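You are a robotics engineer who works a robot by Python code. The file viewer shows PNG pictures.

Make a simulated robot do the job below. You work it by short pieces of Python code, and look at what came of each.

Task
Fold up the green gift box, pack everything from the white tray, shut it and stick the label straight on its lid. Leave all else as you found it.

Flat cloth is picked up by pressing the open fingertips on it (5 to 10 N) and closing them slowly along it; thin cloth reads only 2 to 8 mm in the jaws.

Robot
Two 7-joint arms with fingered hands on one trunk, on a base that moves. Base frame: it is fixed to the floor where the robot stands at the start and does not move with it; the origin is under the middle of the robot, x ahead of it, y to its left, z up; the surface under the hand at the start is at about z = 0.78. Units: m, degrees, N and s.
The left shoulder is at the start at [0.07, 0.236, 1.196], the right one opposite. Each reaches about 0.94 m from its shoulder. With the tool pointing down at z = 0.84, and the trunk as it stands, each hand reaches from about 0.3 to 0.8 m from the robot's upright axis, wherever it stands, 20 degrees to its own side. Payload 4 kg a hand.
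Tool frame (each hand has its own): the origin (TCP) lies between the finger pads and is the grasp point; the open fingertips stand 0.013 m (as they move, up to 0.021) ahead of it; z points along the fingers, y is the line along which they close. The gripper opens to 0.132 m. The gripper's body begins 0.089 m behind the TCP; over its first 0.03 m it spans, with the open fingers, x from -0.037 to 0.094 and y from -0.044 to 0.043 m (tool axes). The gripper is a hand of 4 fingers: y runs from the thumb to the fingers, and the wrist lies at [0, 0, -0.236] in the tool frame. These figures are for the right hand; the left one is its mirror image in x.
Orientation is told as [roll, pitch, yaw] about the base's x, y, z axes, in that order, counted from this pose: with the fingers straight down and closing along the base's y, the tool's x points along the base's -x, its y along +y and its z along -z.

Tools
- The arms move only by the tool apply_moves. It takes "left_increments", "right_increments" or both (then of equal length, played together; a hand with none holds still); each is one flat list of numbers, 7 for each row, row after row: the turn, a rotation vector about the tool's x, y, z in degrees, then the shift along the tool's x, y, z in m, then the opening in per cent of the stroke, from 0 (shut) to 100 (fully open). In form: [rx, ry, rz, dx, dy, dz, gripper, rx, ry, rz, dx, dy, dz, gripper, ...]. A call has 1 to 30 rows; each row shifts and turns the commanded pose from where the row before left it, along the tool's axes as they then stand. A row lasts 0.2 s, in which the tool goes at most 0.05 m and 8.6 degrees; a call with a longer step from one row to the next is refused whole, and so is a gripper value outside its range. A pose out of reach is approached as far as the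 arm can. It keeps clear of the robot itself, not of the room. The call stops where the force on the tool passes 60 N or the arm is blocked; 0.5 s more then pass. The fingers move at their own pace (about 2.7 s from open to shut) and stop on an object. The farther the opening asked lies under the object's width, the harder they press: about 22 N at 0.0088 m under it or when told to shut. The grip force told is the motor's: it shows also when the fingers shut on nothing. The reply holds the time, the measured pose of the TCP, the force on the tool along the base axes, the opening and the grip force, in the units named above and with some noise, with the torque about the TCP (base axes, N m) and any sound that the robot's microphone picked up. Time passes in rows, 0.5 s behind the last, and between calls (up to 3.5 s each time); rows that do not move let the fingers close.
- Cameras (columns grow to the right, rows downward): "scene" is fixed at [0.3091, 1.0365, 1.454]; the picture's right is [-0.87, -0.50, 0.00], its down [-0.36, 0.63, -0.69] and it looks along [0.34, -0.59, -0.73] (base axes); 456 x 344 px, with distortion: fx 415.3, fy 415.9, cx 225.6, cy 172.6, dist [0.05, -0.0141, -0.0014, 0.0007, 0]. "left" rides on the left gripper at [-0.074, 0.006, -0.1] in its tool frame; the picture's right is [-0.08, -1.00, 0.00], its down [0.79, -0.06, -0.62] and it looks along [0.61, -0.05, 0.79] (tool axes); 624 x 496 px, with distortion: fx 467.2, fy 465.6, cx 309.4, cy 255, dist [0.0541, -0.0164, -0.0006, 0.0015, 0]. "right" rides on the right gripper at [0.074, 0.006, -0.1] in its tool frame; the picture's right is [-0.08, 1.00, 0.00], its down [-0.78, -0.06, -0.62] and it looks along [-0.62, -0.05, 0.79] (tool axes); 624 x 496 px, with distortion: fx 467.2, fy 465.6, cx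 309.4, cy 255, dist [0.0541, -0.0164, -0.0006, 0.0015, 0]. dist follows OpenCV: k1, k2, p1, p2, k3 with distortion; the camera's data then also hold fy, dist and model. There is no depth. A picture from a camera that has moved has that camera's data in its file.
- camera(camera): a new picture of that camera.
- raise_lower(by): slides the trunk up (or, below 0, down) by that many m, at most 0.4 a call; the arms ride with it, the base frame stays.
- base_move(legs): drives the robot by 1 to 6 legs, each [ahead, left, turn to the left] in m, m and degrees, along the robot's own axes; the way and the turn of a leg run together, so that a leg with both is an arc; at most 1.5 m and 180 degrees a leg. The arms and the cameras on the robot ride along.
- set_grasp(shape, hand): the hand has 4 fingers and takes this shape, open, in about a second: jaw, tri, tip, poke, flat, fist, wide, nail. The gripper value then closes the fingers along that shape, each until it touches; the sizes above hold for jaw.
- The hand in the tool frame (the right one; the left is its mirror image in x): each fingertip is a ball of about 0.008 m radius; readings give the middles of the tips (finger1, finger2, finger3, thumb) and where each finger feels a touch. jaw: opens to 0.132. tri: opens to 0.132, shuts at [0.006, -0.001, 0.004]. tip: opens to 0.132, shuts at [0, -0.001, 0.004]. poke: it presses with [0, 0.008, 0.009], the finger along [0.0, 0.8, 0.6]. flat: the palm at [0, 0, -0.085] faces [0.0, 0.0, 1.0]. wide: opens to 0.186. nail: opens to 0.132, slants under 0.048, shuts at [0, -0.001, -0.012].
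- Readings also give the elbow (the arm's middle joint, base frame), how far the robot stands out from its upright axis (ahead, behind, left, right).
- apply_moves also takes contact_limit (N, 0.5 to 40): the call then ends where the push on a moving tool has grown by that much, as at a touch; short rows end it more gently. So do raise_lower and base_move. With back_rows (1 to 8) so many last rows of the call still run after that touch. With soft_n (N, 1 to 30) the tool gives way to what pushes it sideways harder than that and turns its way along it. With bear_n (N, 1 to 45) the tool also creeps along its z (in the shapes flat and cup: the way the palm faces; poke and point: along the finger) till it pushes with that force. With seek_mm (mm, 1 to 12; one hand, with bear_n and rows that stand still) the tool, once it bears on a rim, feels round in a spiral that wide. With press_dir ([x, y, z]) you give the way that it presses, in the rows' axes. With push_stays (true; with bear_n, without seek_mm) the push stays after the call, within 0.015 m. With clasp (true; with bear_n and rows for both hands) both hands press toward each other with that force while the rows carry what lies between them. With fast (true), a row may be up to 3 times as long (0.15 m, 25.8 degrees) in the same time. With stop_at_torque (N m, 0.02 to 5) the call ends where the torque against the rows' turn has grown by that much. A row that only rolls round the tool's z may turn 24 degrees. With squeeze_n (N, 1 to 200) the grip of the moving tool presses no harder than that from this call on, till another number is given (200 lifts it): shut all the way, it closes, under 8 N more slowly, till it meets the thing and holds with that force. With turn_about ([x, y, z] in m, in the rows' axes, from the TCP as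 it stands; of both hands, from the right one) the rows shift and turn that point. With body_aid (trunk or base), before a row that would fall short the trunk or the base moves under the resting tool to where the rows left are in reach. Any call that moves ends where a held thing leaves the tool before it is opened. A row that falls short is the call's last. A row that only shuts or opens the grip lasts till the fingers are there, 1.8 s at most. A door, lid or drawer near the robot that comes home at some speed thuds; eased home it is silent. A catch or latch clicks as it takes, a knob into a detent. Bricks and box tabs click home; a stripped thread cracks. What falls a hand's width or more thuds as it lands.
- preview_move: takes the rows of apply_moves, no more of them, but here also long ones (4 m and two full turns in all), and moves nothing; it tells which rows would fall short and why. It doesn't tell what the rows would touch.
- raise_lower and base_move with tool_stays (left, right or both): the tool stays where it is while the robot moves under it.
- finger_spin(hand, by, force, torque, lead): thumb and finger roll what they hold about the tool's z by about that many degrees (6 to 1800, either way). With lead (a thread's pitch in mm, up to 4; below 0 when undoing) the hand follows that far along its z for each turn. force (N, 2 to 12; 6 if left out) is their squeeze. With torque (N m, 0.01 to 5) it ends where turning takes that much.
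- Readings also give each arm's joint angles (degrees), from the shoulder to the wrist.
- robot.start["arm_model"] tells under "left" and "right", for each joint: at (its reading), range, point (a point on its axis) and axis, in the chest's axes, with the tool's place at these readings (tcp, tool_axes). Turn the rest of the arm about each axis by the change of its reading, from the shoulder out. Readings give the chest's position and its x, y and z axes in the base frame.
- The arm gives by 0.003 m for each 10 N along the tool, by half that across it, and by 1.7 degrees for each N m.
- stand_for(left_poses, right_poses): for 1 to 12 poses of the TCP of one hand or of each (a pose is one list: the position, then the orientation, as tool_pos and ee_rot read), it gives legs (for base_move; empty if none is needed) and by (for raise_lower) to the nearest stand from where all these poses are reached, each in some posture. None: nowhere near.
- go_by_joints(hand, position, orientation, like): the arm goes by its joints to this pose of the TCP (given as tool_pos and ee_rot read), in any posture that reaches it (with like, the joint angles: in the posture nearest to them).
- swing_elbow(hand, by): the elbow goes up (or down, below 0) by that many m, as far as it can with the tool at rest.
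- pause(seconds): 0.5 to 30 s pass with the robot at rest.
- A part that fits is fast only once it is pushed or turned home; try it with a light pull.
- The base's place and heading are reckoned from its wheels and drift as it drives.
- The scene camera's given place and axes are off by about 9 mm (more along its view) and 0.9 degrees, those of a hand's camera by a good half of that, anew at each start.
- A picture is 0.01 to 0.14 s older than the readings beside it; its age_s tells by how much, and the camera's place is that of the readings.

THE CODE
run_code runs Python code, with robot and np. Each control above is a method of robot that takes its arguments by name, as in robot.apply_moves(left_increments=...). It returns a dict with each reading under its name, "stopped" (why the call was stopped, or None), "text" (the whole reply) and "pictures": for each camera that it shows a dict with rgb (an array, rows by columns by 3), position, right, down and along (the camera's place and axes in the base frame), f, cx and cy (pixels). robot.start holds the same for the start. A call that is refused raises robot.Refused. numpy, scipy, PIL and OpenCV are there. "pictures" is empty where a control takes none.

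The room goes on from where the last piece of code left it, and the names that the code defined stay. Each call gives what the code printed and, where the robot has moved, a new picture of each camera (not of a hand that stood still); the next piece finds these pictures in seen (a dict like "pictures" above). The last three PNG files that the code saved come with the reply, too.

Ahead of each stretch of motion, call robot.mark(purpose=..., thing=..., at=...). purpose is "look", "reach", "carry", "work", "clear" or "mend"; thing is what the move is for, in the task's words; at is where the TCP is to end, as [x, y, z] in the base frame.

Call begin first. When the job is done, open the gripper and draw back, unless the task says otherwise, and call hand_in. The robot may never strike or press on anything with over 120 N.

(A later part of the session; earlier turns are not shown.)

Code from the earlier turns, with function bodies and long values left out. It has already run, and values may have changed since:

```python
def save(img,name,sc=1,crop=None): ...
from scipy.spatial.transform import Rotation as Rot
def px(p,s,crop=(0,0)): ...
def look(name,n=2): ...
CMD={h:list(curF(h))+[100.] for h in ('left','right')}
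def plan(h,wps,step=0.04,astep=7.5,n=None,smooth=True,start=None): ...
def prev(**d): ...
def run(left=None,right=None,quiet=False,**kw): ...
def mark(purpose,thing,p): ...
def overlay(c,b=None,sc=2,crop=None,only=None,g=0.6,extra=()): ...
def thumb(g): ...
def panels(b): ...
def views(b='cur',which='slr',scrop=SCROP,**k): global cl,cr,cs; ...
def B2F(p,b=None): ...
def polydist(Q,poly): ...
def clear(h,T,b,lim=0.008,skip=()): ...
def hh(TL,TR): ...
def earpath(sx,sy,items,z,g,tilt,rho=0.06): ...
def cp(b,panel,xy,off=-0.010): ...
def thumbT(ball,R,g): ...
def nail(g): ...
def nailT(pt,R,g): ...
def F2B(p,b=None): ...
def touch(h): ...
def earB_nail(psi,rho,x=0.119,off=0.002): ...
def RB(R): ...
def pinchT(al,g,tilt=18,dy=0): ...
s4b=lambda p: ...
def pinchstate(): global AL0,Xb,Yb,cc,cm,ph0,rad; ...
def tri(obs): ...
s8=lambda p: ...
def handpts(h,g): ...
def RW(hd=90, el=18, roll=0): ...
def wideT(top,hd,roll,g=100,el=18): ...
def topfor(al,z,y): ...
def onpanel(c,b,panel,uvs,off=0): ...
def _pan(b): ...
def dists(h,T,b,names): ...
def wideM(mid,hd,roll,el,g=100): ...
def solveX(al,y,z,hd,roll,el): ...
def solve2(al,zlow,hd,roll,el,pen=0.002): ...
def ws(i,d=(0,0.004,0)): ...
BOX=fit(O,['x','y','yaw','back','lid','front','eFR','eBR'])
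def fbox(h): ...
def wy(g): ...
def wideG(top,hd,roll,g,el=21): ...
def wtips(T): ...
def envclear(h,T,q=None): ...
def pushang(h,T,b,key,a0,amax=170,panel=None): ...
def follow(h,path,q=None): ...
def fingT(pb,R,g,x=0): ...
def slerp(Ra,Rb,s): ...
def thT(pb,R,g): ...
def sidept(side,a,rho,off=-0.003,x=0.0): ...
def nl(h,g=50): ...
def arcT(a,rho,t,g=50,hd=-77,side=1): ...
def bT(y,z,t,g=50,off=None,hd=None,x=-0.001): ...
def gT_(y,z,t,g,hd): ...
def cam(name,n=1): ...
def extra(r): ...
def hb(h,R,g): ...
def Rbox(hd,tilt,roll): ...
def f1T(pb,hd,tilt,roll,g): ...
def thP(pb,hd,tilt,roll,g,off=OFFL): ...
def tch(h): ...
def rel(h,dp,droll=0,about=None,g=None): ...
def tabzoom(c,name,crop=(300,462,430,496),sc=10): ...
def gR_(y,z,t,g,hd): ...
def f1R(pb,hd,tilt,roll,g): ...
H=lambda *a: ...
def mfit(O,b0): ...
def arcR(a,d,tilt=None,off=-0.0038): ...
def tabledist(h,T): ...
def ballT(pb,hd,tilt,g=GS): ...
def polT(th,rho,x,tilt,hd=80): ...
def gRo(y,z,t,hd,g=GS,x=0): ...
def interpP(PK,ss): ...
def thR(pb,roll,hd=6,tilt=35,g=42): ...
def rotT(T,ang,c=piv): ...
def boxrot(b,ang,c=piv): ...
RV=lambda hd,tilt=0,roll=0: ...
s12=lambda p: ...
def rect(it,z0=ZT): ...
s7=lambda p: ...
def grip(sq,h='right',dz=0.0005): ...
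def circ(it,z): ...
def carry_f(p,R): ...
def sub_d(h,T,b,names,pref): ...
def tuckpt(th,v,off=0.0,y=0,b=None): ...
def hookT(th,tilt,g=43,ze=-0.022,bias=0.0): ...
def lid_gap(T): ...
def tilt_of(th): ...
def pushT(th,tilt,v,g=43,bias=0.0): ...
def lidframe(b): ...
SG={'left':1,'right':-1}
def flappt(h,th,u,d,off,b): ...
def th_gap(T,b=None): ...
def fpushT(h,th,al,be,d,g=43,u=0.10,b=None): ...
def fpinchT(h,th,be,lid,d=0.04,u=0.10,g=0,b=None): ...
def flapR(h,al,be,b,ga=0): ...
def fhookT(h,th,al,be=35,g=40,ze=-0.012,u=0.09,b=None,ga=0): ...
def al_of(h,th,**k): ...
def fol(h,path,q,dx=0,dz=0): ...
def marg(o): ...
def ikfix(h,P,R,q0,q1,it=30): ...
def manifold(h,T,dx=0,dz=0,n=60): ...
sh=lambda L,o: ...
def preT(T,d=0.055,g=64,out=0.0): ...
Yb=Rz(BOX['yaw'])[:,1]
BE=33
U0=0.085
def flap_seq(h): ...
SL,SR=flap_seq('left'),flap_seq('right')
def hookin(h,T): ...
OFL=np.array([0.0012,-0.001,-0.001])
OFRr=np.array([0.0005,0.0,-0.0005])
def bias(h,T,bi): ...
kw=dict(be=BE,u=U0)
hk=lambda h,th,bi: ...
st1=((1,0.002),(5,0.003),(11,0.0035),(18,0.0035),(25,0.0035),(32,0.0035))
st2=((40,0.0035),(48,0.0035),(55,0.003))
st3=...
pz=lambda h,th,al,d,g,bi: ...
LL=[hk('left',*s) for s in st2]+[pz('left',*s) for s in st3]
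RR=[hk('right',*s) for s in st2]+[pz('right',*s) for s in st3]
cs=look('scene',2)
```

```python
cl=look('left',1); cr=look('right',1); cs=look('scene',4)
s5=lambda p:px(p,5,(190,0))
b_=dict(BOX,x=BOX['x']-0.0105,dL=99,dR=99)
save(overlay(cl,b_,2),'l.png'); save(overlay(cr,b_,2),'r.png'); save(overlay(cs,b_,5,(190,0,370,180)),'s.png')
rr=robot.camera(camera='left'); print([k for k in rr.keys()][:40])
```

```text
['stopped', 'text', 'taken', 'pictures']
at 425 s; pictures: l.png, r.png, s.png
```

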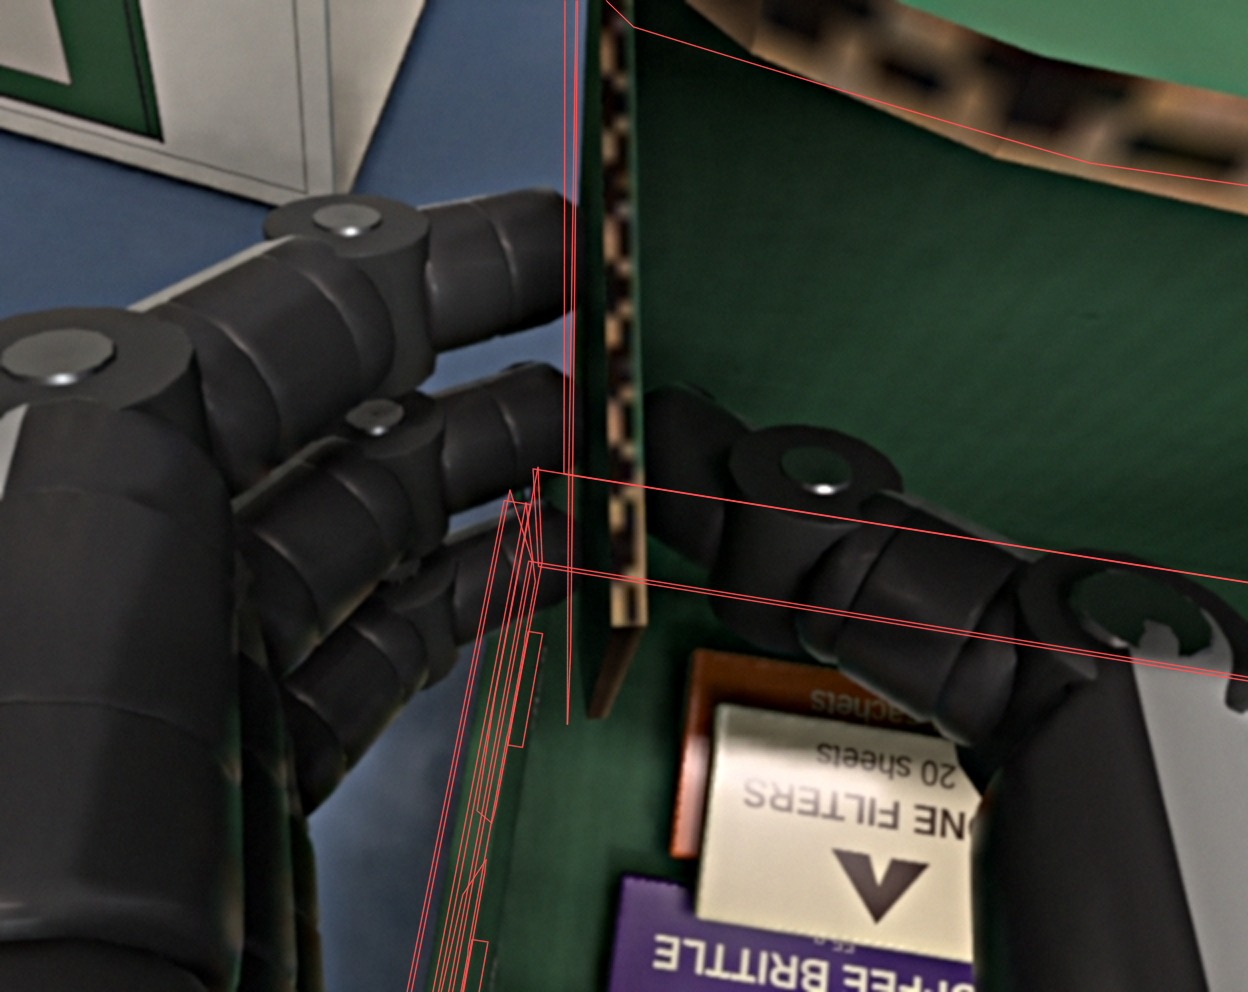

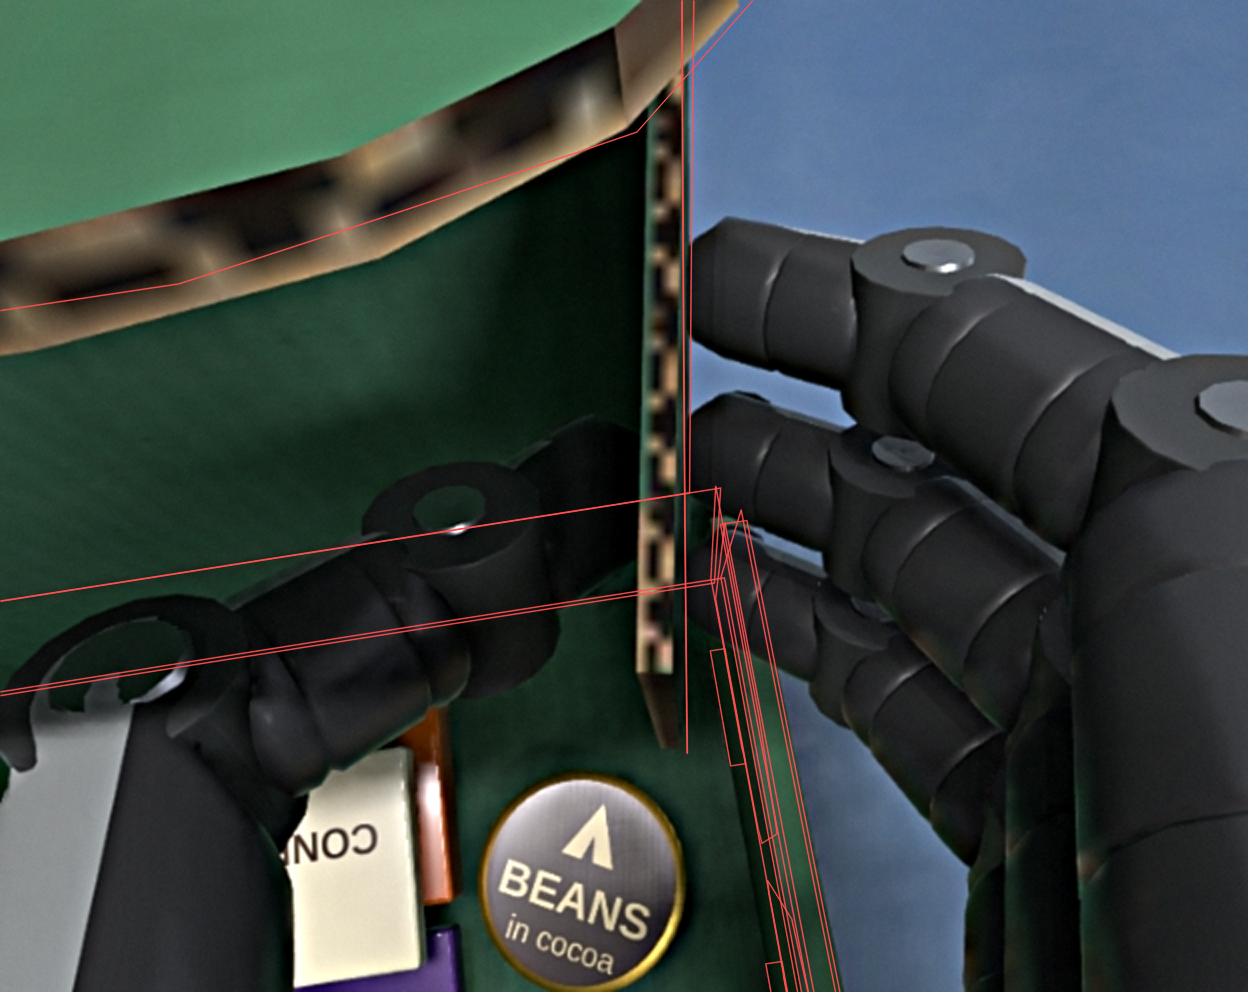

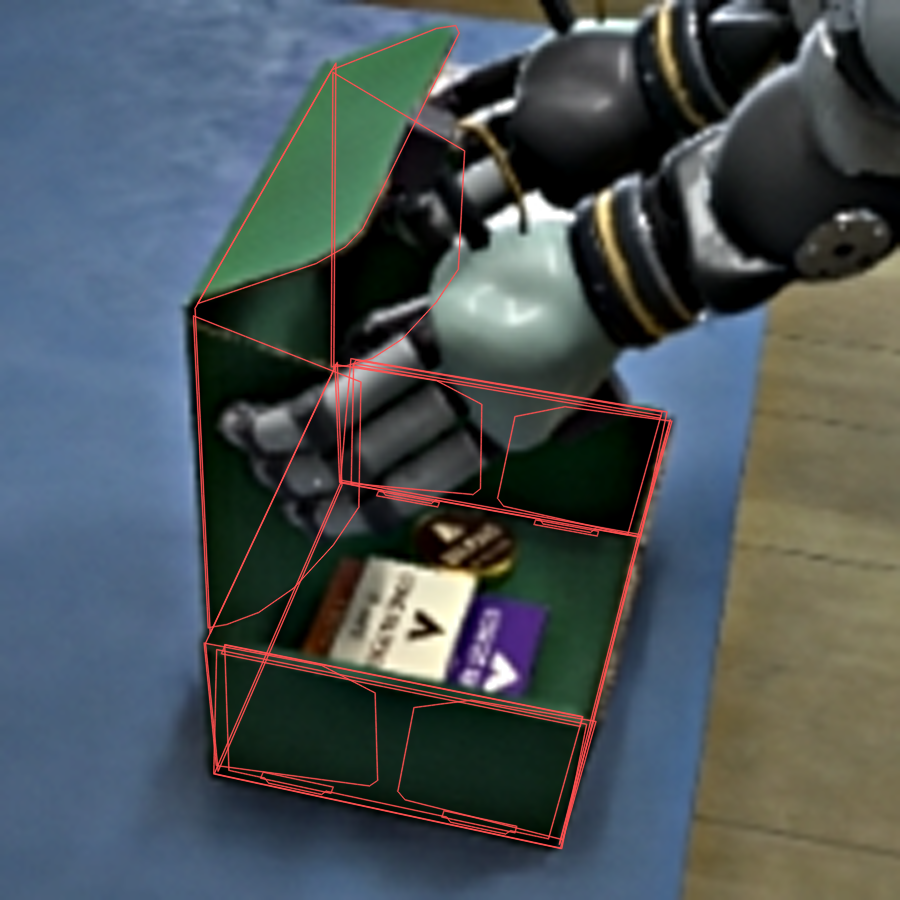

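```python
BOX.update(x=BOX['x']-0.0098,dL=104,dR=102)
def hingeax(b=None):
    T=panels(b or BOX)['Tlid']; return (T@np.array([0.1595,0,-0.001,1]))[:3],T[:3,1]
Hp,Hax=hingeax(); print(F2B(Hp),Hax)
def rotH(T,lam,dz=0,g=0):
    Q=Rot.from_rotvec(-np.radians(lam)*Hax).as_matrix(); return (Hp+Q@(T[0]-Hp)+[0,0,dz],Q@T[1],g)
lams=(0,2,5,9,14,20,26,32,37,41,44)
LL=[rotH(CMD['left'],l,-min(l,5)*0.0002) for l in lams]; RR=[rotH(CMD['right'],l,-min(l,5)*0.0002) for l in lams]
oL=follow('left',LL); oR=follow('right',RR)
for l,TL,TR,a,b in zip(lams,LL,RR,oL,oR):
    b_=dict(BOX,lid=BOX['lid']+l); print(l,F2B(TL[0]).round(3),clear('left',(TL[0],TL[1],4),b_,0.012,skip=('dL',)),clear('right',(TR[0],TR[1],4),b_,0.012,skip=('dR',)),hh(TL,TR),a[0].round().astype(int).tolist(),b[0].round().astype(int).tolist())
prev(left=LL,right=RR)
```

```text
[9.09964274e-02 8.21320670e-19 7.50809250e-02] [0.03141076 0.99950656 0.        ]
0 [0.065 0.101 0.173] ['lid:f1tip 8i'] ['lid:f1tip 8i'] wrist-wrist 65 [102, 24, -111, 89, -52, -39, -117] [103, 15, -113, 85, -59, -38, -105]
2 [0.062 0.101 0.172] ['lid:f1tip 8i'] ['lid:f1tip 8i'] wrist-wrist 65 [100, 25, -111, 91, -51, -42, -117] [102, 16, -112, 87, -59, -42, -105]
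5 [0.057 0.101 0.17 ] ['lid:f1tip 8i'] ['lid:f1tip 8i'] wrist-wrist 65 [99, 26, -111, 94, -49, -47, -118] [100, 16, -112, 89, -59, -47, -104]
9 [0.05  0.101 0.167] ['lid:f1tip 8i'] ['lid:f1tip 8i'] wrist-wrist 65 [98, 27, -112, 97, -45, -54, -119] [99, 17, -112, 92, -58, -54, -103]
14 [0.042 0.101 0.163] ['lid:f1tip 8i'] ['lid:f1tip 8i'] wrist-wrist 65 [97, 28, -116, 100, -37, -61, -122] [97, 18, -113, 94, -56, -62, -103]
20 [0.033 0.101 0.158] ['lid:f1tip 8i'] ['lid:f1tip 9i'] wrist-wrist 65 [99, 27, -125, 102, -25, -68, -124] [95, 17, -116, 97, -51, -71, -103]
26 [0.025 0.101 0.151] ['lid:f1tip 8i'] ['lid:f1tip 9i'] wrist-wrist 65 [102, 22, -136, 103, -13, -74, -122] [94, 16, -121, 97, -46, -79, -101]
32 [0.017 0.101 0.144] ['lid:f1tip 8i'] ['lid:f1tip 9i'] wrist-wrist 65 [104, 12, -144, 101, -28, -81, -97] [94, 13, -127, 96, -43, -86, -98]
37 [0.011 0.101 0.137] ['front:sidebox 9o', 'lid:f1tip 8i'] ['front:sidebox 10o', 'lid:f1tip 9i'] wrist-wrist 65 [99, 6, -143, 96, -56, -86, -68] [92, 10, -131, 95, -42, -91, -94]
41 [0.007 0.101 0.131] ['front:sidebox 1o', 'lid:f1tip 8i', 'eFL:palm 9i', 'sL:palm 10i', 'mL:palm 9o', 'iL:palm 9o'] ['front:sidebox 2o', 'lid:f1tip 9i', 'eFR:palm 9i', 'sR:palm 10i', 'mR:palm 10o', 'iR:palm 10o'] wrist-wrist 65 [94, 6, -142, 93, -59, -92, -66] [90, 8, -133, 92, -42, -95, -91]
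44 [0.004 0.101 0.127] ['front:palm -0o', 'lid:f1tip 8i', 'eFL:palm 1i', 'sL:f3prox 3i', 'mL:f3prox 2o', 'iL:f3prox 2i'] ['front:palm -0o', 'lid:f1tip 9i', 'eFR:palm 1i', 'sR:f3prox 2i', 'mR:f3prox 2o', 'iR:f3prox 2i'] wrist-wrist 65 [92, 6, -141, 91, -58, -97, -66] [89, 6, -134, 90, -43, -99, -88]
11 rows: every row is in reach
left fingertips at the last pose, as now bent (base frame): [[0.578, 0.373, 0.933], [0.581, 0.373, 0.91], [0.584, 0.371, 0.887], [0.58, 0.353, 0.91]]
right fingertips at the last pose, as now bent (base frame): [[0.631, 0.144, 0.932], [0.634, 0.147, 0.909], [0.636, 0.15, 0.886], [0.624, 0.164, 0.909]]
at 425 s; pictures: scene
```

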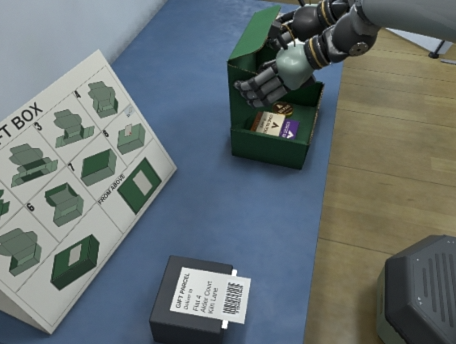

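```python
lams=(0,2,5,9,14,20,26,31,35)
LL=[rotH(CMD['left'],l,-min(l,5)*0.0002) for l in lams]; RR=[rotH(CMD['right'],l,-min(l,5)*0.0002) for l in lams]
mark('work','lid of the gift box',RR[-1][0])
r=run(left=LL[:5],right=RR[:5],quiet=True); fL,fR=fbox('left'),fbox('right'); print(fL,fR,r['left_width'],r['right_width'],r['left_grasp_force'],r['right_grasp_force'],r['left_wrist_torque'],r['right_wrist_torque'],r['stopped'])
if not r['stopped'] and max(np.linalg.norm(fL),np.linalg.norm(fR))<10:
    r=run(left=LL[5:],right=RR[5:]); print(fbox('left'),fbox('right'),r['left_wrist_torque'],r['right_wrist_torque'])
b_=dict(BOX,lid=BOX['lid']+35)
views(b_,'lr'); cs=look('scene',2); save(overlay(cs,b_,5,(190,0,370,180)),'s.png')
```

```text
[-0.9  4.1  0.4] [-1.  -4.7  0.4] 0.0105 0.0124 21.7 21.8 [0.03, 0.08, 0.04] [-0.07, 0.01, -0.02] stopped in row 1 (right hand): the held thing left the tool; the commanded pose is now the measured one
at 426 s; pictures: scene, right, left, l.png, r.png, s.png
```

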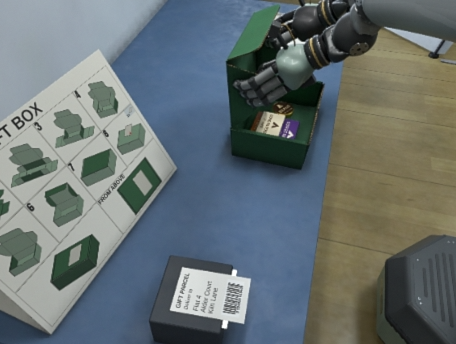

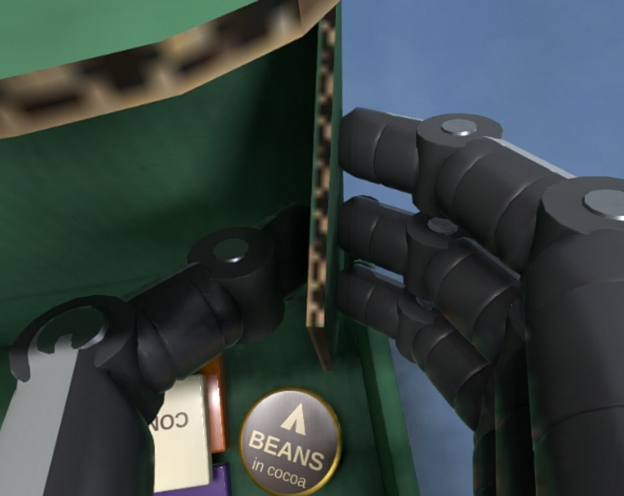

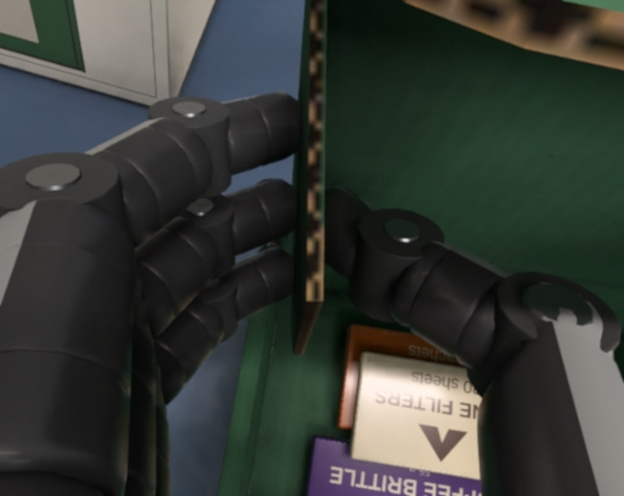

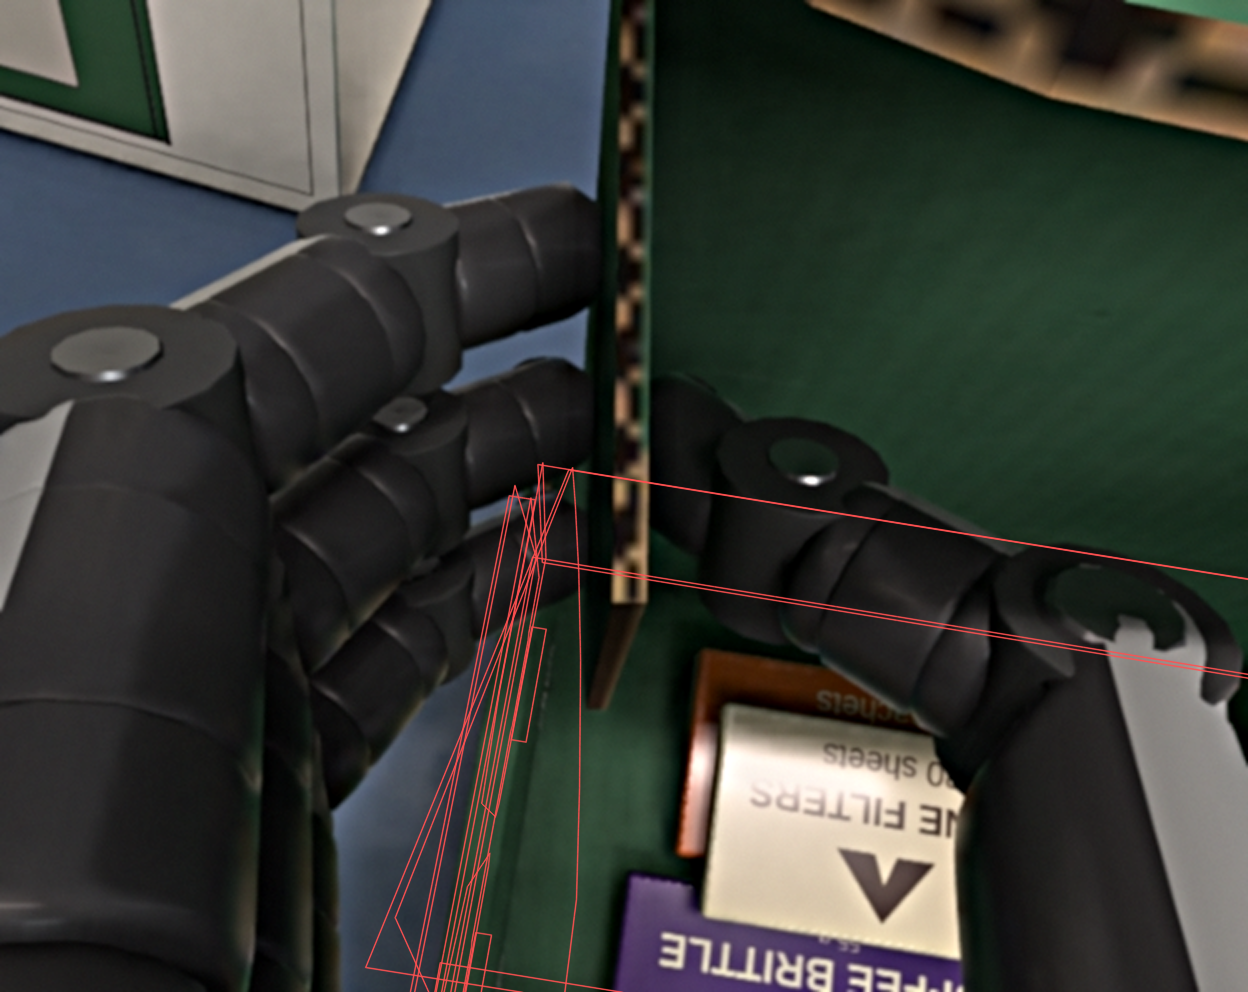

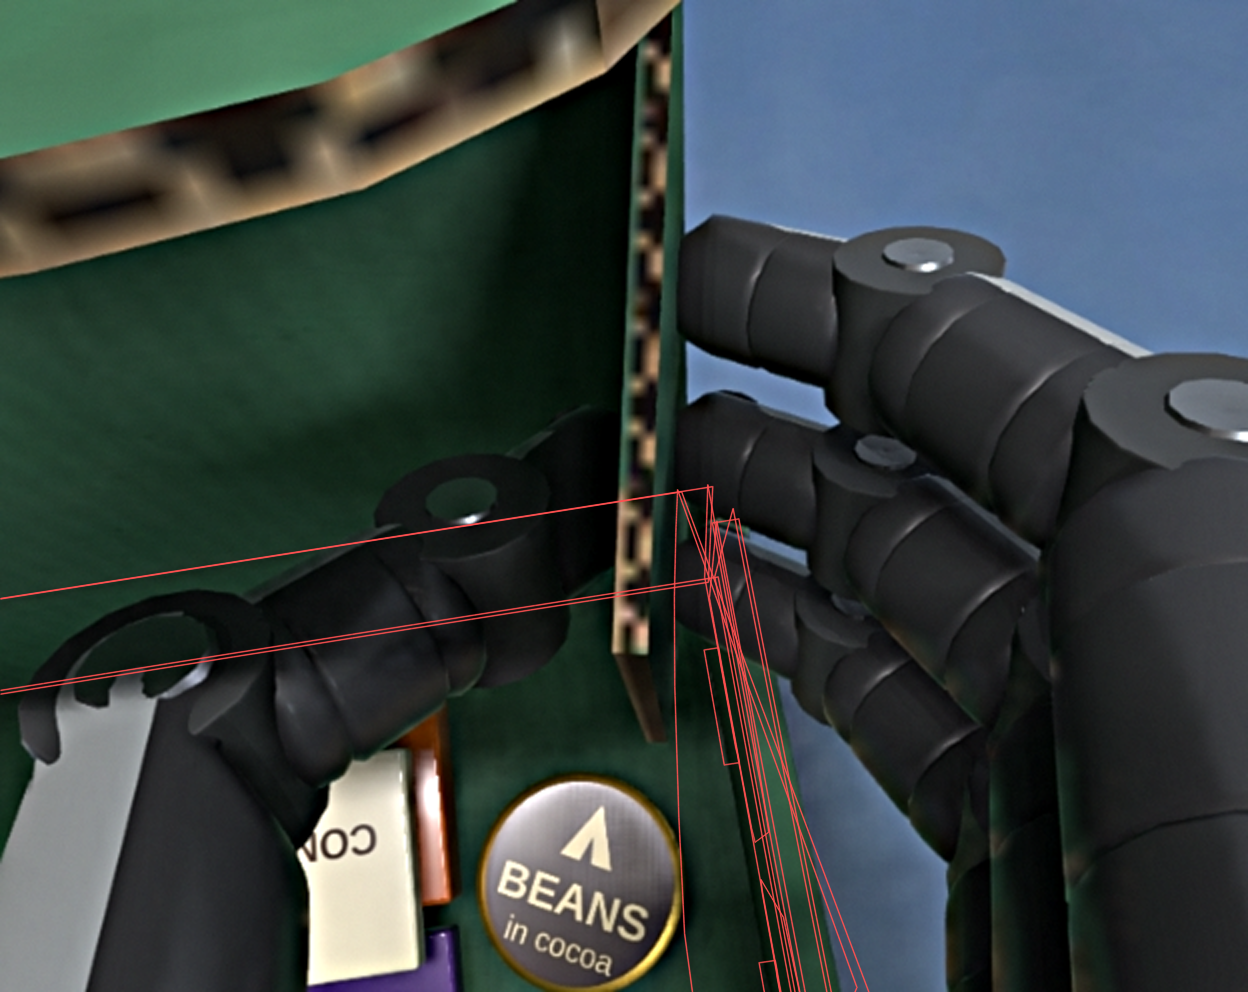

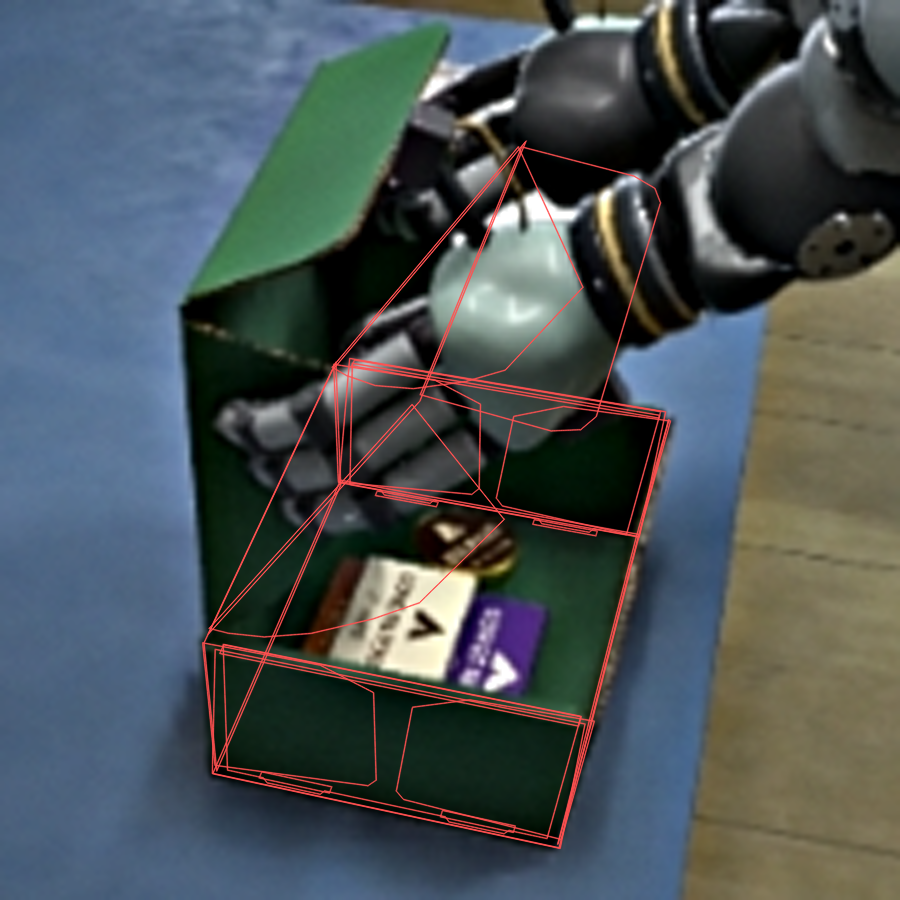

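```python
def lidrows(lams,out=0.003):
    f=lambda h:[(lambda T:(T[0]+SG[h]*Yb*out*min(1,(i+1)/3),T[1],0))(rotH(CMD[h],l,-min(l,5)*0.0002)) for i,l in enumerate(lams)]
    return f('left'),f('right')
LL,RR=lidrows((1.5,4,8,13,19,25,30,35))
r=run(left=LL[:4],right=RR[:4],quiet=True); fL,fR=fbox('left'),fbox('right'); print(fL,fR,r['left_width'],r['right_width'],r['left_grasp_force'],r['right_grasp_force'],r['left_wrist_torque'],r['right_wrist_torque'],r['stopped'])
lam=13
if not r['stopped'] and max(np.linalg.norm(fL),np.linalg.norm(fR))<10:
    r=run(left=LL[4:],right=RR[4:]); print(fbox('left'),fbox('right'),r['left_wrist_torque'],r['right_wrist_torque']); lam=35
b_=dict(BOX,lid=BOX['lid']+lam-1)
views(b_,'lr'); cs=look('scene',2); save(overlay(cs,b_,5,(190,0,370,180)),'s.png')
```

```text
[-0.9  2.3  2.2] [-0.4 -3.6  2.4] 0.0093 0.0087 22.0 22.2 [0.04, 0.11, 0.03] [-0.09, 0.01, -0.07] None
left p [0.0113 0.1282 0.1403] err [ 0.0001 -0.0004 -0.0001] 0.2deg F [-1.5  4.2  4.9] w 0.0081 gf 22.0 q [102, 11, -145, 101, -30, -86, -93]
right p [ 0.0066 -0.0846  0.1416] err [0.0013 0.0004 0.0016] 0.2deg F [-0.4 -4.6 -0.6] w 0.0086 gf 21.8 q [91, 11, -125, 94, -56, -90, -85]
t 428.4 stopped None ['left_touch: [[-0.0233, 0.0057, 0.0055], [0.0003, 0.0055, 0.0046], [0.0234, 0.0057, 0.0039], [-0.0003, 0.0033, -0.001]]', 'right_touch: [[0.0236, 0.0071, 0.0048], [-0.0001, 0.006, 0.0054], [-0.0229, 0.0054, 0.0033], [0.0001, 0.0028, -0.0015]]', "left joints allow a turn about the tool's z of: [120.0, -270.0]", "right joints allow a turn about the tool's z of: [360.0, -110.0]"]
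[-1.6  4.2  4.9] [-0.2 -4.6 -0.6] [0.06, 0.02, 0.11] [0.0, -0.02, -0.08]
at 429 s; pictures: scene, right, left, l.png, r.png, s.png
```

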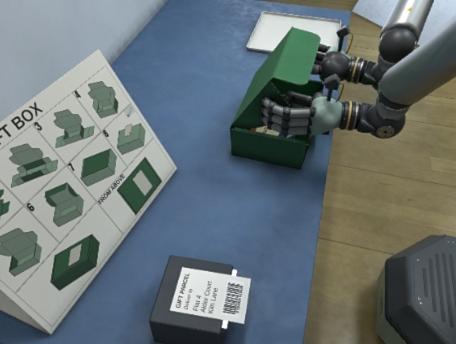

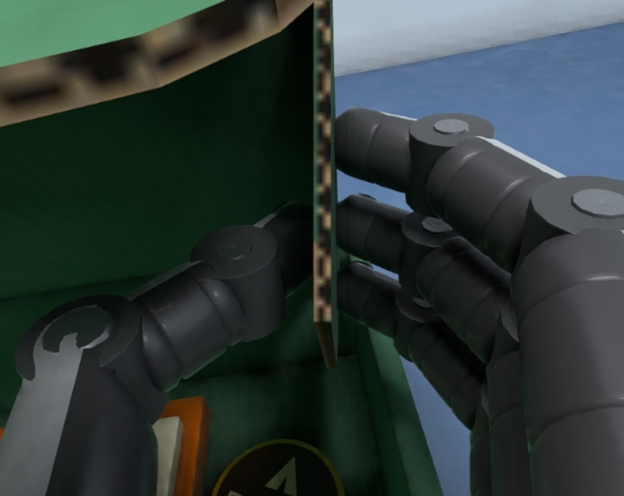

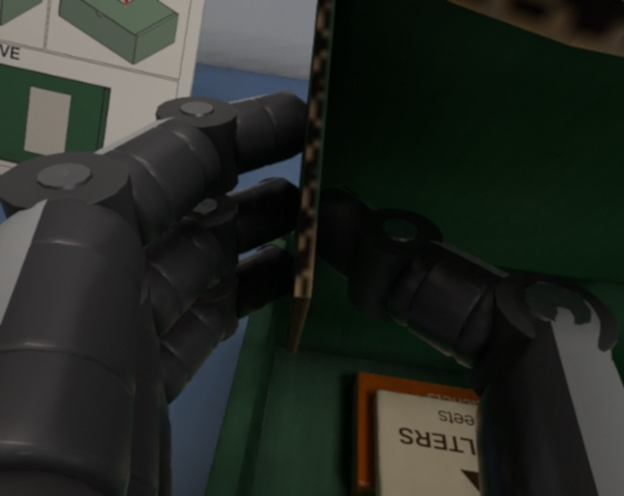

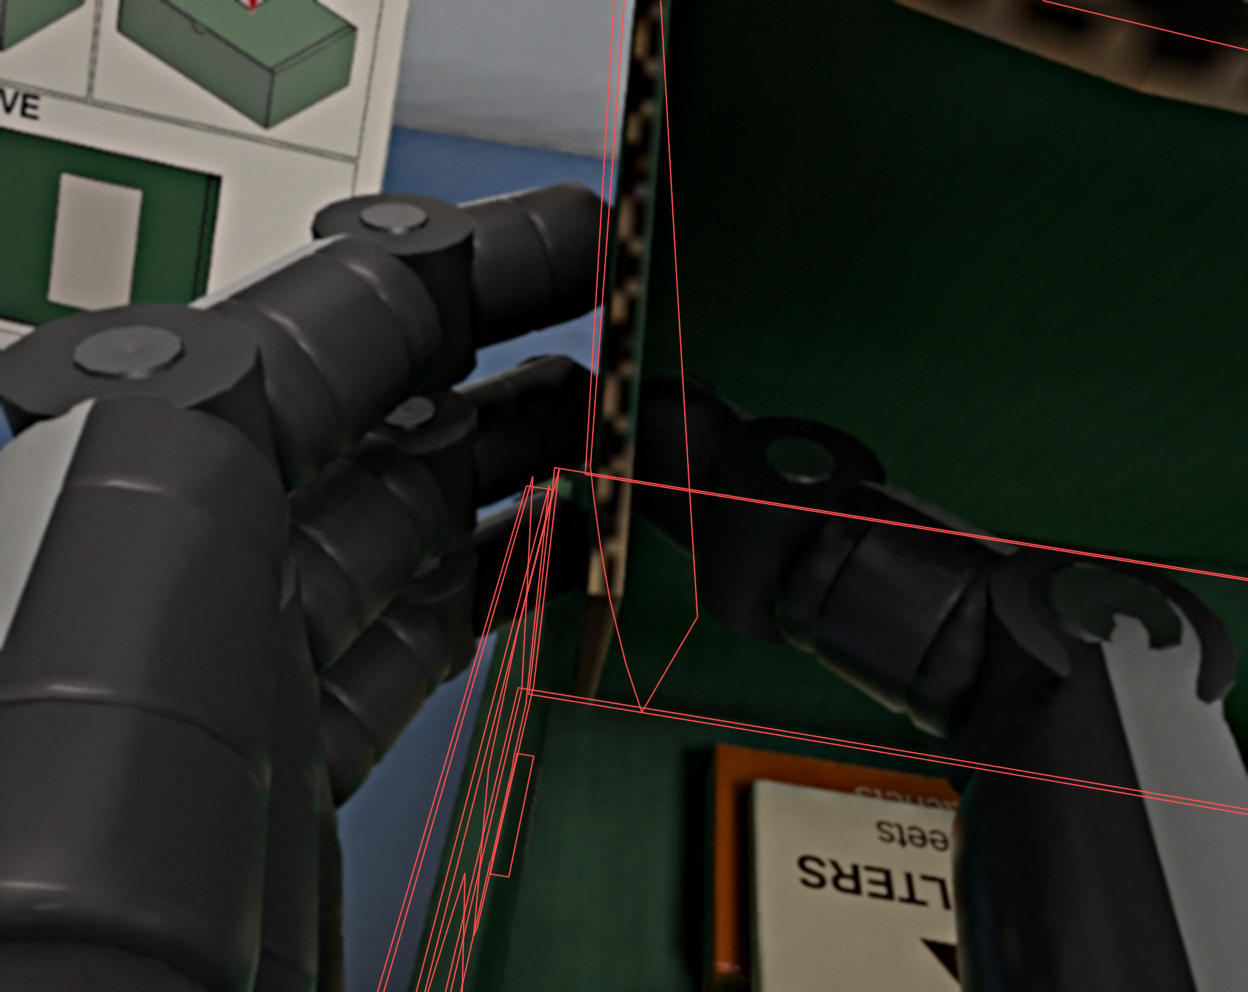

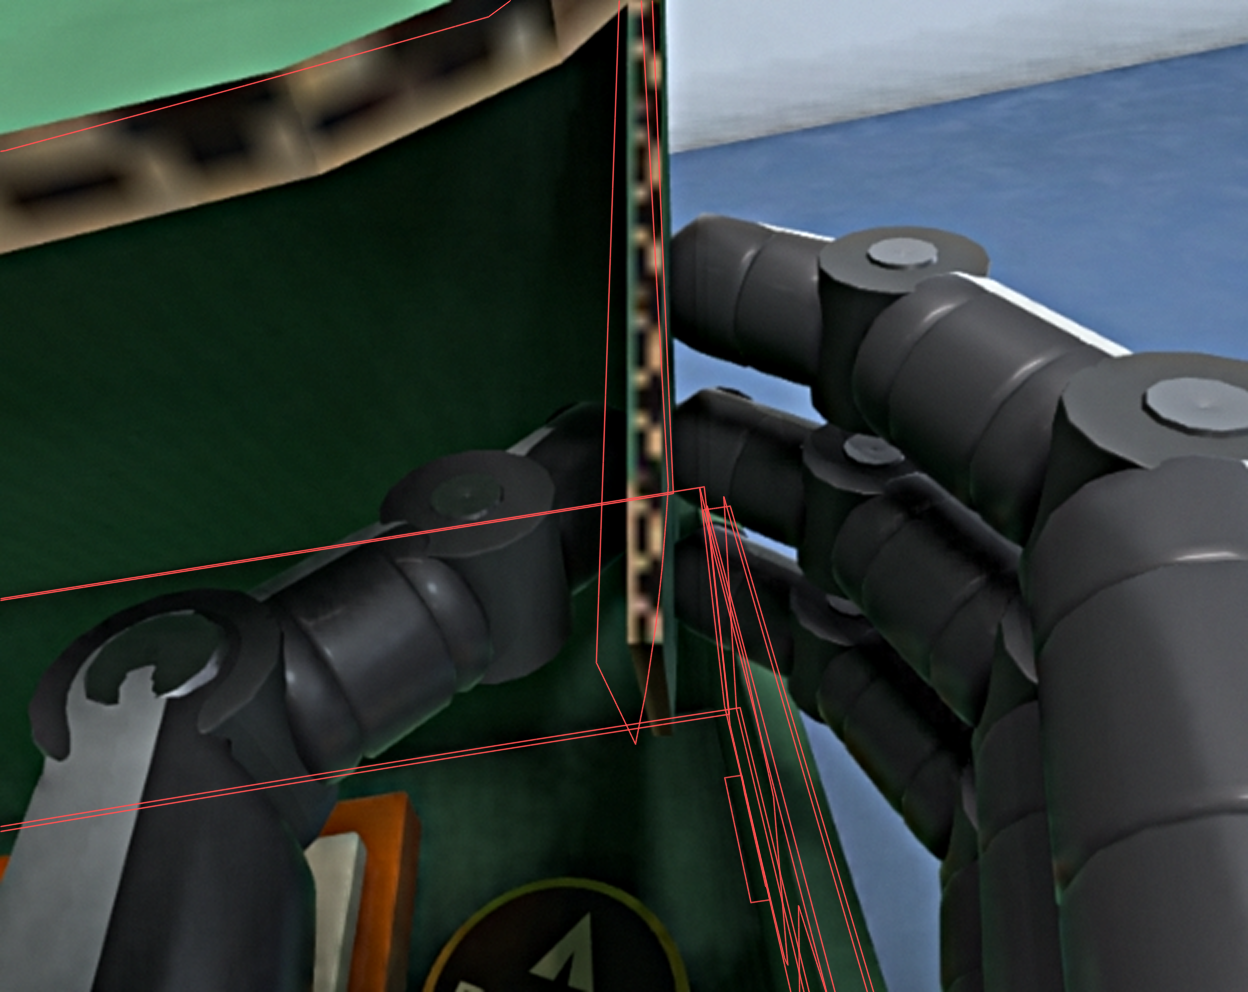

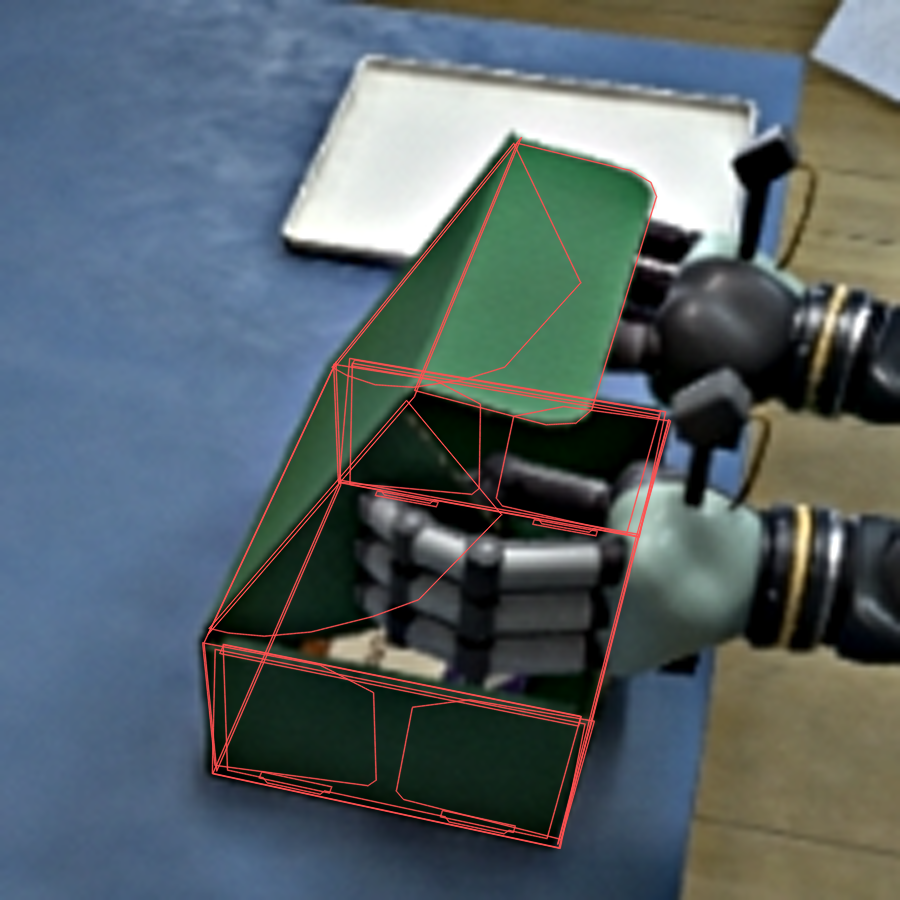

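```python
BOX.update(lid=36,dL=92,dR=92,tuck=65)
YC=-0.012
def bφ(phi,th=65,b=None): b=b or BOX; return dict(b,lid=180-phi-b['back'],tuck=th)
def lidpt(phi,u,off,y=None,b=None): return (panels(bφ(phi,b=b))['Tlid']@np.array([0.1595+u,YC if y is None else y,-off,1]))[:3]
def thumbOn(phi,u,t,g,off=0.0112,b=None):
    R=RB(Rbox(0,t,0)); return (lidpt(phi,u,off,b=b)-R@thumb(g),R,g)
def cgrip(phi,th,u,v,off=0.0112,offf=0.0105,b=None):
    A=lidpt(phi,u,off,b=b); Bf=tuckpt(th,v,offf,YC,bφ(phi,b=b)); d=F2B(Bf)-F2B(A); Ln=np.linalg.norm(d)
    t=np.degrees(np.arctan2(-d[2],-d[0]))+np.degrees(0.001/Ln); g=(Ln-0.018)/0.132*100
    return thumbOn(phi,u,t,g,off,b),t
p,R,g=CMD['right']; zt=R[:,2]; T1=thumbOn(60,0.147,18,95)
op=[(p,R,12),(p-zt*0.002,R,22),(p-zt*0.012,R,26),(p-zt*0.038,R,26)]
K_=[(p-zt*0.075+[0,0,0.004],slerp(R,T1[1],0.04),26),(B2F((-0.115,-0.10,0.175)),slerp(R,T1[1],0.25),60),(B2F((-0.125,-0.07,0.235)),slerp(R,T1[1],0.6),95),(T1[0]+[-0.035,-0.015,0.065],slerp(R,T1[1],0.92),95),(T1[0]+[0.004,0,0.045],T1[1],95),(T1[0]+[0.006,0,0.012],T1[1],95)]
trA=op+plan('right',K_,start=op[-1],step=0.032,astep=8)
ph1=[(60,0.147,18,95),(55,0.142,15,95),(49,0.135,11,95),(43,0.128,7,92),(38,0.121,4,85),(34,0.117,1,78),(32,0.115,0,70)]
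trB=[thumbOn(*a) for a in ph1]
ph2=[(31,65,0.115,0.052),(30,76,0.115,0.05),(29,88,0.115,0.047),(28,99,0.115,0.044),(25,100,0.115,0.043),(22,99,0.115,0.041),(19.5,97,0.115,0.039)]
trC=[cgrip(*a)[0] for a in ph2]; print([round(cgrip(*a)[1],1) for a in ph2],[round(T[2]) for T in trC])
bs=[BOX]*len(trA)+[bφ(a[0]) for a in ph1]+[bφ(a[0],a[1]) for a in ph2]
gp=5
for i,(T,b_,(q,e,a)) in enumerate(zip(trA+trB+trC,bs,follow('right',trA+trB+trC))):
    gp+=np.clip(T[2]-gp,-7.4,7.4); print(i,F2B(T[0]).round(3),round(gp),clear('right',(T[0],T[1],gp),b_,0.01),hh(CMD['left'],T) if i<len(trA)+1 else '',q.round().astype(int).tolist(),'%.3f'%e)
print(len(trA)); prev(right=(trA+trB)[:30])
```

```text
[np.float64(3.9), np.float64(10.0), np.float64(15.8), np.float64(20.6), np.float64(23.4), np.float64(24.7), np.float64(25.1)] [58, 54, 48, 43, 42, 41, 41]
0 [ 0.012 -0.106  0.14 ] 12 ['dR:f3tip -2o'] wrist-wrist 73 [91, 10, -127, 94, -55, -89, -85] 0.000
1 [ 0.01  -0.106  0.14 ] 19 ['dR:f3tip 2o'] wrist-wrist 73 [91, 11, -126, 94, -55, -90, -86] 0.000
2 [ 0.    -0.105  0.14 ] 26 ['dR:f3tip 6o'] wrist-wrist 72 [90, 12, -124, 96, -56, -92, -87] 0.000
3 [-0.025 -0.102  0.141] 26 ['dR:f2tip 5o'] wrist-wrist 73 [85, 16, -118, 101, -57, -98, -92] 0.000
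4 [-0.056 -0.099  0.145] 26 [] wrist-wrist 74 [78, 20, -107, 106, -56, -104, -100] 0.000
5 [-0.08  -0.099  0.152] 33 [] wrist-palm 73 [70, 24, -96, 112, -51, -107, -110] 0.000
6 [-0.102 -0.1    0.162] 41 [] wrist-palm 67 [62, 26, -85, 117, -45, -110, -120] 0.000
7 [-0.114 -0.1    0.174] 48 [] wrist-palm 69 [60, 26, -82, 120, -29, -111, -133] 0.000
8 [-0.118 -0.098  0.186] 56 [] wrist-palm 76 [62, 26, -84, 121, -8, -113, -147] 0.000
9 [-0.121 -0.093  0.2  ] 63 [] wrist-sidebox 81 [59, 24, -77, 121, -1, -115, -154] 0.002
10 [-0.123 -0.086  0.214] 70 [] wrist-sidebox 87 [55, 19, -68, 120, 0, -115, -157] 0.016
11 [-0.124 -0.078  0.227] 78 [] wrist-sidebox 98 [52, 14, -60, 118, 0, -115, -159] 0.030
12 [-0.125 -0.07   0.235] 85 [] wrist-sidebox 110 [50, 9, -53, 116, 0, -115, -159] 0.042
13 [-0.122 -0.061  0.241] 93 [] wrist-f3mid 111 [49, 4, -48, 113, 0, -115, -159] 0.051
14 [-0.113 -0.052  0.247] 95 [] wrist-f3mid 103 [48, -1, -42, 108, 0, -115, -158] 0.055
15 [-0.1   -0.042  0.251] 95 [] wrist-f3dist 96 [49, -6, -36, 103, 0, -115, -157] 0.055
16 [-0.085 -0.032  0.254] 95 [] palm-f3tip 88 [50, -10, -31, 97, 0, -115, -155] 0.051
17 [-0.062 -0.02   0.249] 95 [] palm-f3tip 67 [52, -13, -26, 89, 0, -115, -153] 0.038
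18 [-0.04  -0.012  0.232] 95 [] palm-f3tip 46 [53, -15, -22, 82, 0, -115, -152] 0.020
19 [-0.038 -0.012  0.201] 95 [] palm-f3tip 36 [49, -14, -23, 82, 0, -115, -152] 0.007
20 [-0.044 -0.012  0.189] 95 ['lid:thdist 1o', 'tuck:thdist 1o'] palm-f3tip 35 [47, -14, -24, 84, 0, -115, -151] 0.006
21 [-0.053 -0.012  0.182] 95 ['lid:thtip 1o', 'tuck:thdist 4o']  [47, -15, -23, 83, 0, -115, -152] 0.014
22 [-0.062 -0.012  0.174] 95 ['lid:thtip 1o', 'tuck:thmid 9o']  [47, -16, -21, 82, 0, -115, -152] 0.023
23 [-0.066 -0.012  0.165] 92 ['lid:thtip 1o']  [48, -17, -19, 78, 0, -115, -153] 0.029
24 [-0.064 -0.012  0.157] 85 ['lid:thtip 1o']  [49, -18, -17, 75, 0, -115, -154] 0.030
25 [-0.062 -0.012  0.152] 78 ['lid:thtip 1o']  [51, -19, -15, 70, 0, -115, -155] 0.031
26 [-0.057 -0.012  0.149] 71 ['lid:thtip 1o']  [52, -19, -14, 68, 0, -115, -155] 0.028
27 [-0.051 -0.012  0.144] 63 ['lid:thtip 3o', 'tuck:f1tip 0o']  [50, -18, -17, 71, 0, -115, -154] 0.017
28 [-0.049 -0.012  0.137] 56 ['lid:thtip 2o', 'tuck:f1tip -1o']  [46, -16, -20, 77, -1, -115, -152] 0.003
29 [-0.046 -0.012  0.132] 48 ['lid:thtip 1o', 'tuck:f1tip -1o']  [43, -13, -23, 82, -2, -112, -150] 0.000
30 [-0.043 -0.012  0.128] 43 ['lid:thtip 1o', 'tuck:f1tip -1o']  [41, -11, -25, 85, -5, -108, -146] 0.000
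31 [-0.045 -0.012  0.122] 42 ['lid:thtip 1o', 'tuck:f3tip -1o']  [39, -10, -27, 88, -8, -106, -142] 0.000
32 [-0.047 -0.012  0.116] 41 ['lid:thtip 1o', 'tuck:f2tip -1o']  [37, -9, -27, 89, -10, -105, -140] 0.000
33 [-0.049 -0.012  0.111] 41 ['front:f1tip 10i', 'lid:thtip 1o', 'tuck:f2tip -1o']  [37, -9, -27, 90, -13, -105, -138] 0.000
20
27 rows: right hand would fall short: row 10, 11, 12, 13, 14, 15, 16, 17 (row 10: joint 6 at its end (1 is at the shoulder); short by 0.004 m and 2.0 degrees; another posture of the arm reaches the last pose; with body_aid the robot looks for a place from which the rows are in reach)
right fingertips at the last pose, as now bent (base frame): [[0.542, 0.209, 0.928], [0.538, 0.232, 0.928], [0.533, 0.254, 0.928], [0.553, 0.236, 0.933]]
at 429 s; pictures: scene
```

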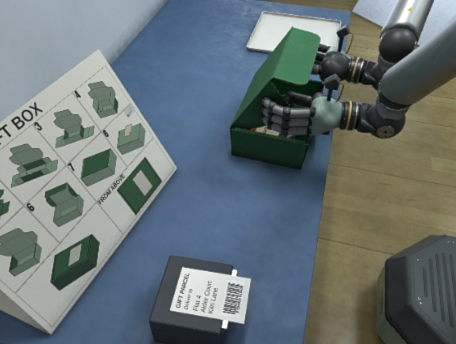

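```python
import inspect
views(BOX)
np.set_printoptions(precision=3,suppress=True)
for a in ph1:
    T=thumbOn(*a); print(a,T[0],T[1][:,2],T[2])
for a in ph2:
    o=cgrip(*a); T=o[0]; print(a,T[0],T[1][:,2],T[2],o[1:])
print([ (np.round(t[0],3),t[2]) for t in trA])
```

```text
(60, 0.147, 18, 95) [-0.048  0.011  0.189] [ 0.309 -0.01  -0.951] 95
(55, 0.142, 15, 95) [-0.058  0.011  0.182] [ 0.259 -0.008 -0.966] 95
(49, 0.135, 11, 95) [-0.066  0.011  0.174] [ 0.191 -0.006 -0.982] 95
(43, 0.128, 7, 92) [-0.07   0.011  0.165] [ 0.122 -0.004 -0.993] 92
(38, 0.121, 4, 85) [-0.068  0.011  0.157] [ 0.07  -0.002 -0.998] 85
(34, 0.117, 1, 78) [-0.066  0.011  0.152] [ 0.017 -0.001 -1.   ] 78
(32, 0.115, 0, 70) [-0.061  0.011  0.149] [ 0.  0. -1.] 70
(31, 65, 0.115, 0.052) [-0.055  0.011  0.144] [ 0.068 -0.002 -0.998] 57.99251387012152 (np.float64(3.929222876194755),)
(30, 76, 0.115, 0.05) [-0.053  0.011  0.137] [ 0.173 -0.005 -0.985] 53.77586748007377 (np.float64(9.990226435481231),)
(29, 88, 0.115, 0.047) [-0.05   0.011  0.132] [ 0.272 -0.009 -0.962] 48.22918972162511 (np.float64(15.811215160999312),)
(28, 99, 0.115, 0.044) [-0.047  0.011  0.128] [ 0.351 -0.011 -0.936] 42.75546458809613 (np.float64(20.570847926423678),)
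(25, 100, 0.115, 0.043) [-0.049  0.011  0.122] [ 0.398 -0.012 -0.917] 41.912604706977945 (np.float64(23.438699714178277),)
(22, 99, 0.115, 0.041) [-0.052  0.011  0.116] [ 0.418 -0.013 -0.908] 41.3598588602489 (np.float64(24.74480793692176),)
(19.5, 97, 0.115, 0.039) [-0.053  0.011  0.111] [ 0.424 -0.013 -0.905] 41.1457145583583 (np.float64(25.110523878708005),)
[(array([ 0.005, -0.085,  0.14 ]), 12), (array([ 0.003, -0.085,  0.14 ]), 22), (array([-0.007, -0.083,  0.14 ]), 26), (array([-0.032, -0.08 ,  0.141]), 26), (array([-0.063, -0.076,  0.145]), 26), (array([-0.087, -0.075,  0.152]), 60), (array([-0.109, -0.075,  0.162]), 60), (array([-0.121, -0.075,  0.174]), 60), (array([-0.125, -0.073,  0.186]), 95), (array([-0.127, -0.068,  0.2  ]), 95), (array([-0.129, -0.061,  0.214]), 95), (array([-0.131, -0.053,  0.227]), 95), (array([-0.131, -0.045,  0.235]), 95), (array([-0.127, -0.036,  0.241]), 95), (array([-0.118, -0.027,  0.247]), 95), (array([-0.105, -0.018,  0.251]), 95), (array([-0.089, -0.008,  0.254]), 95), (array([-0.066,  0.003,  0.249]), 95), (array([-0.044,  0.011,  0.232]), 95), (array([-0.042,  0.011,  0.201]), 95)]
at 429 s; pictures: s.png, l.png, r.png
```

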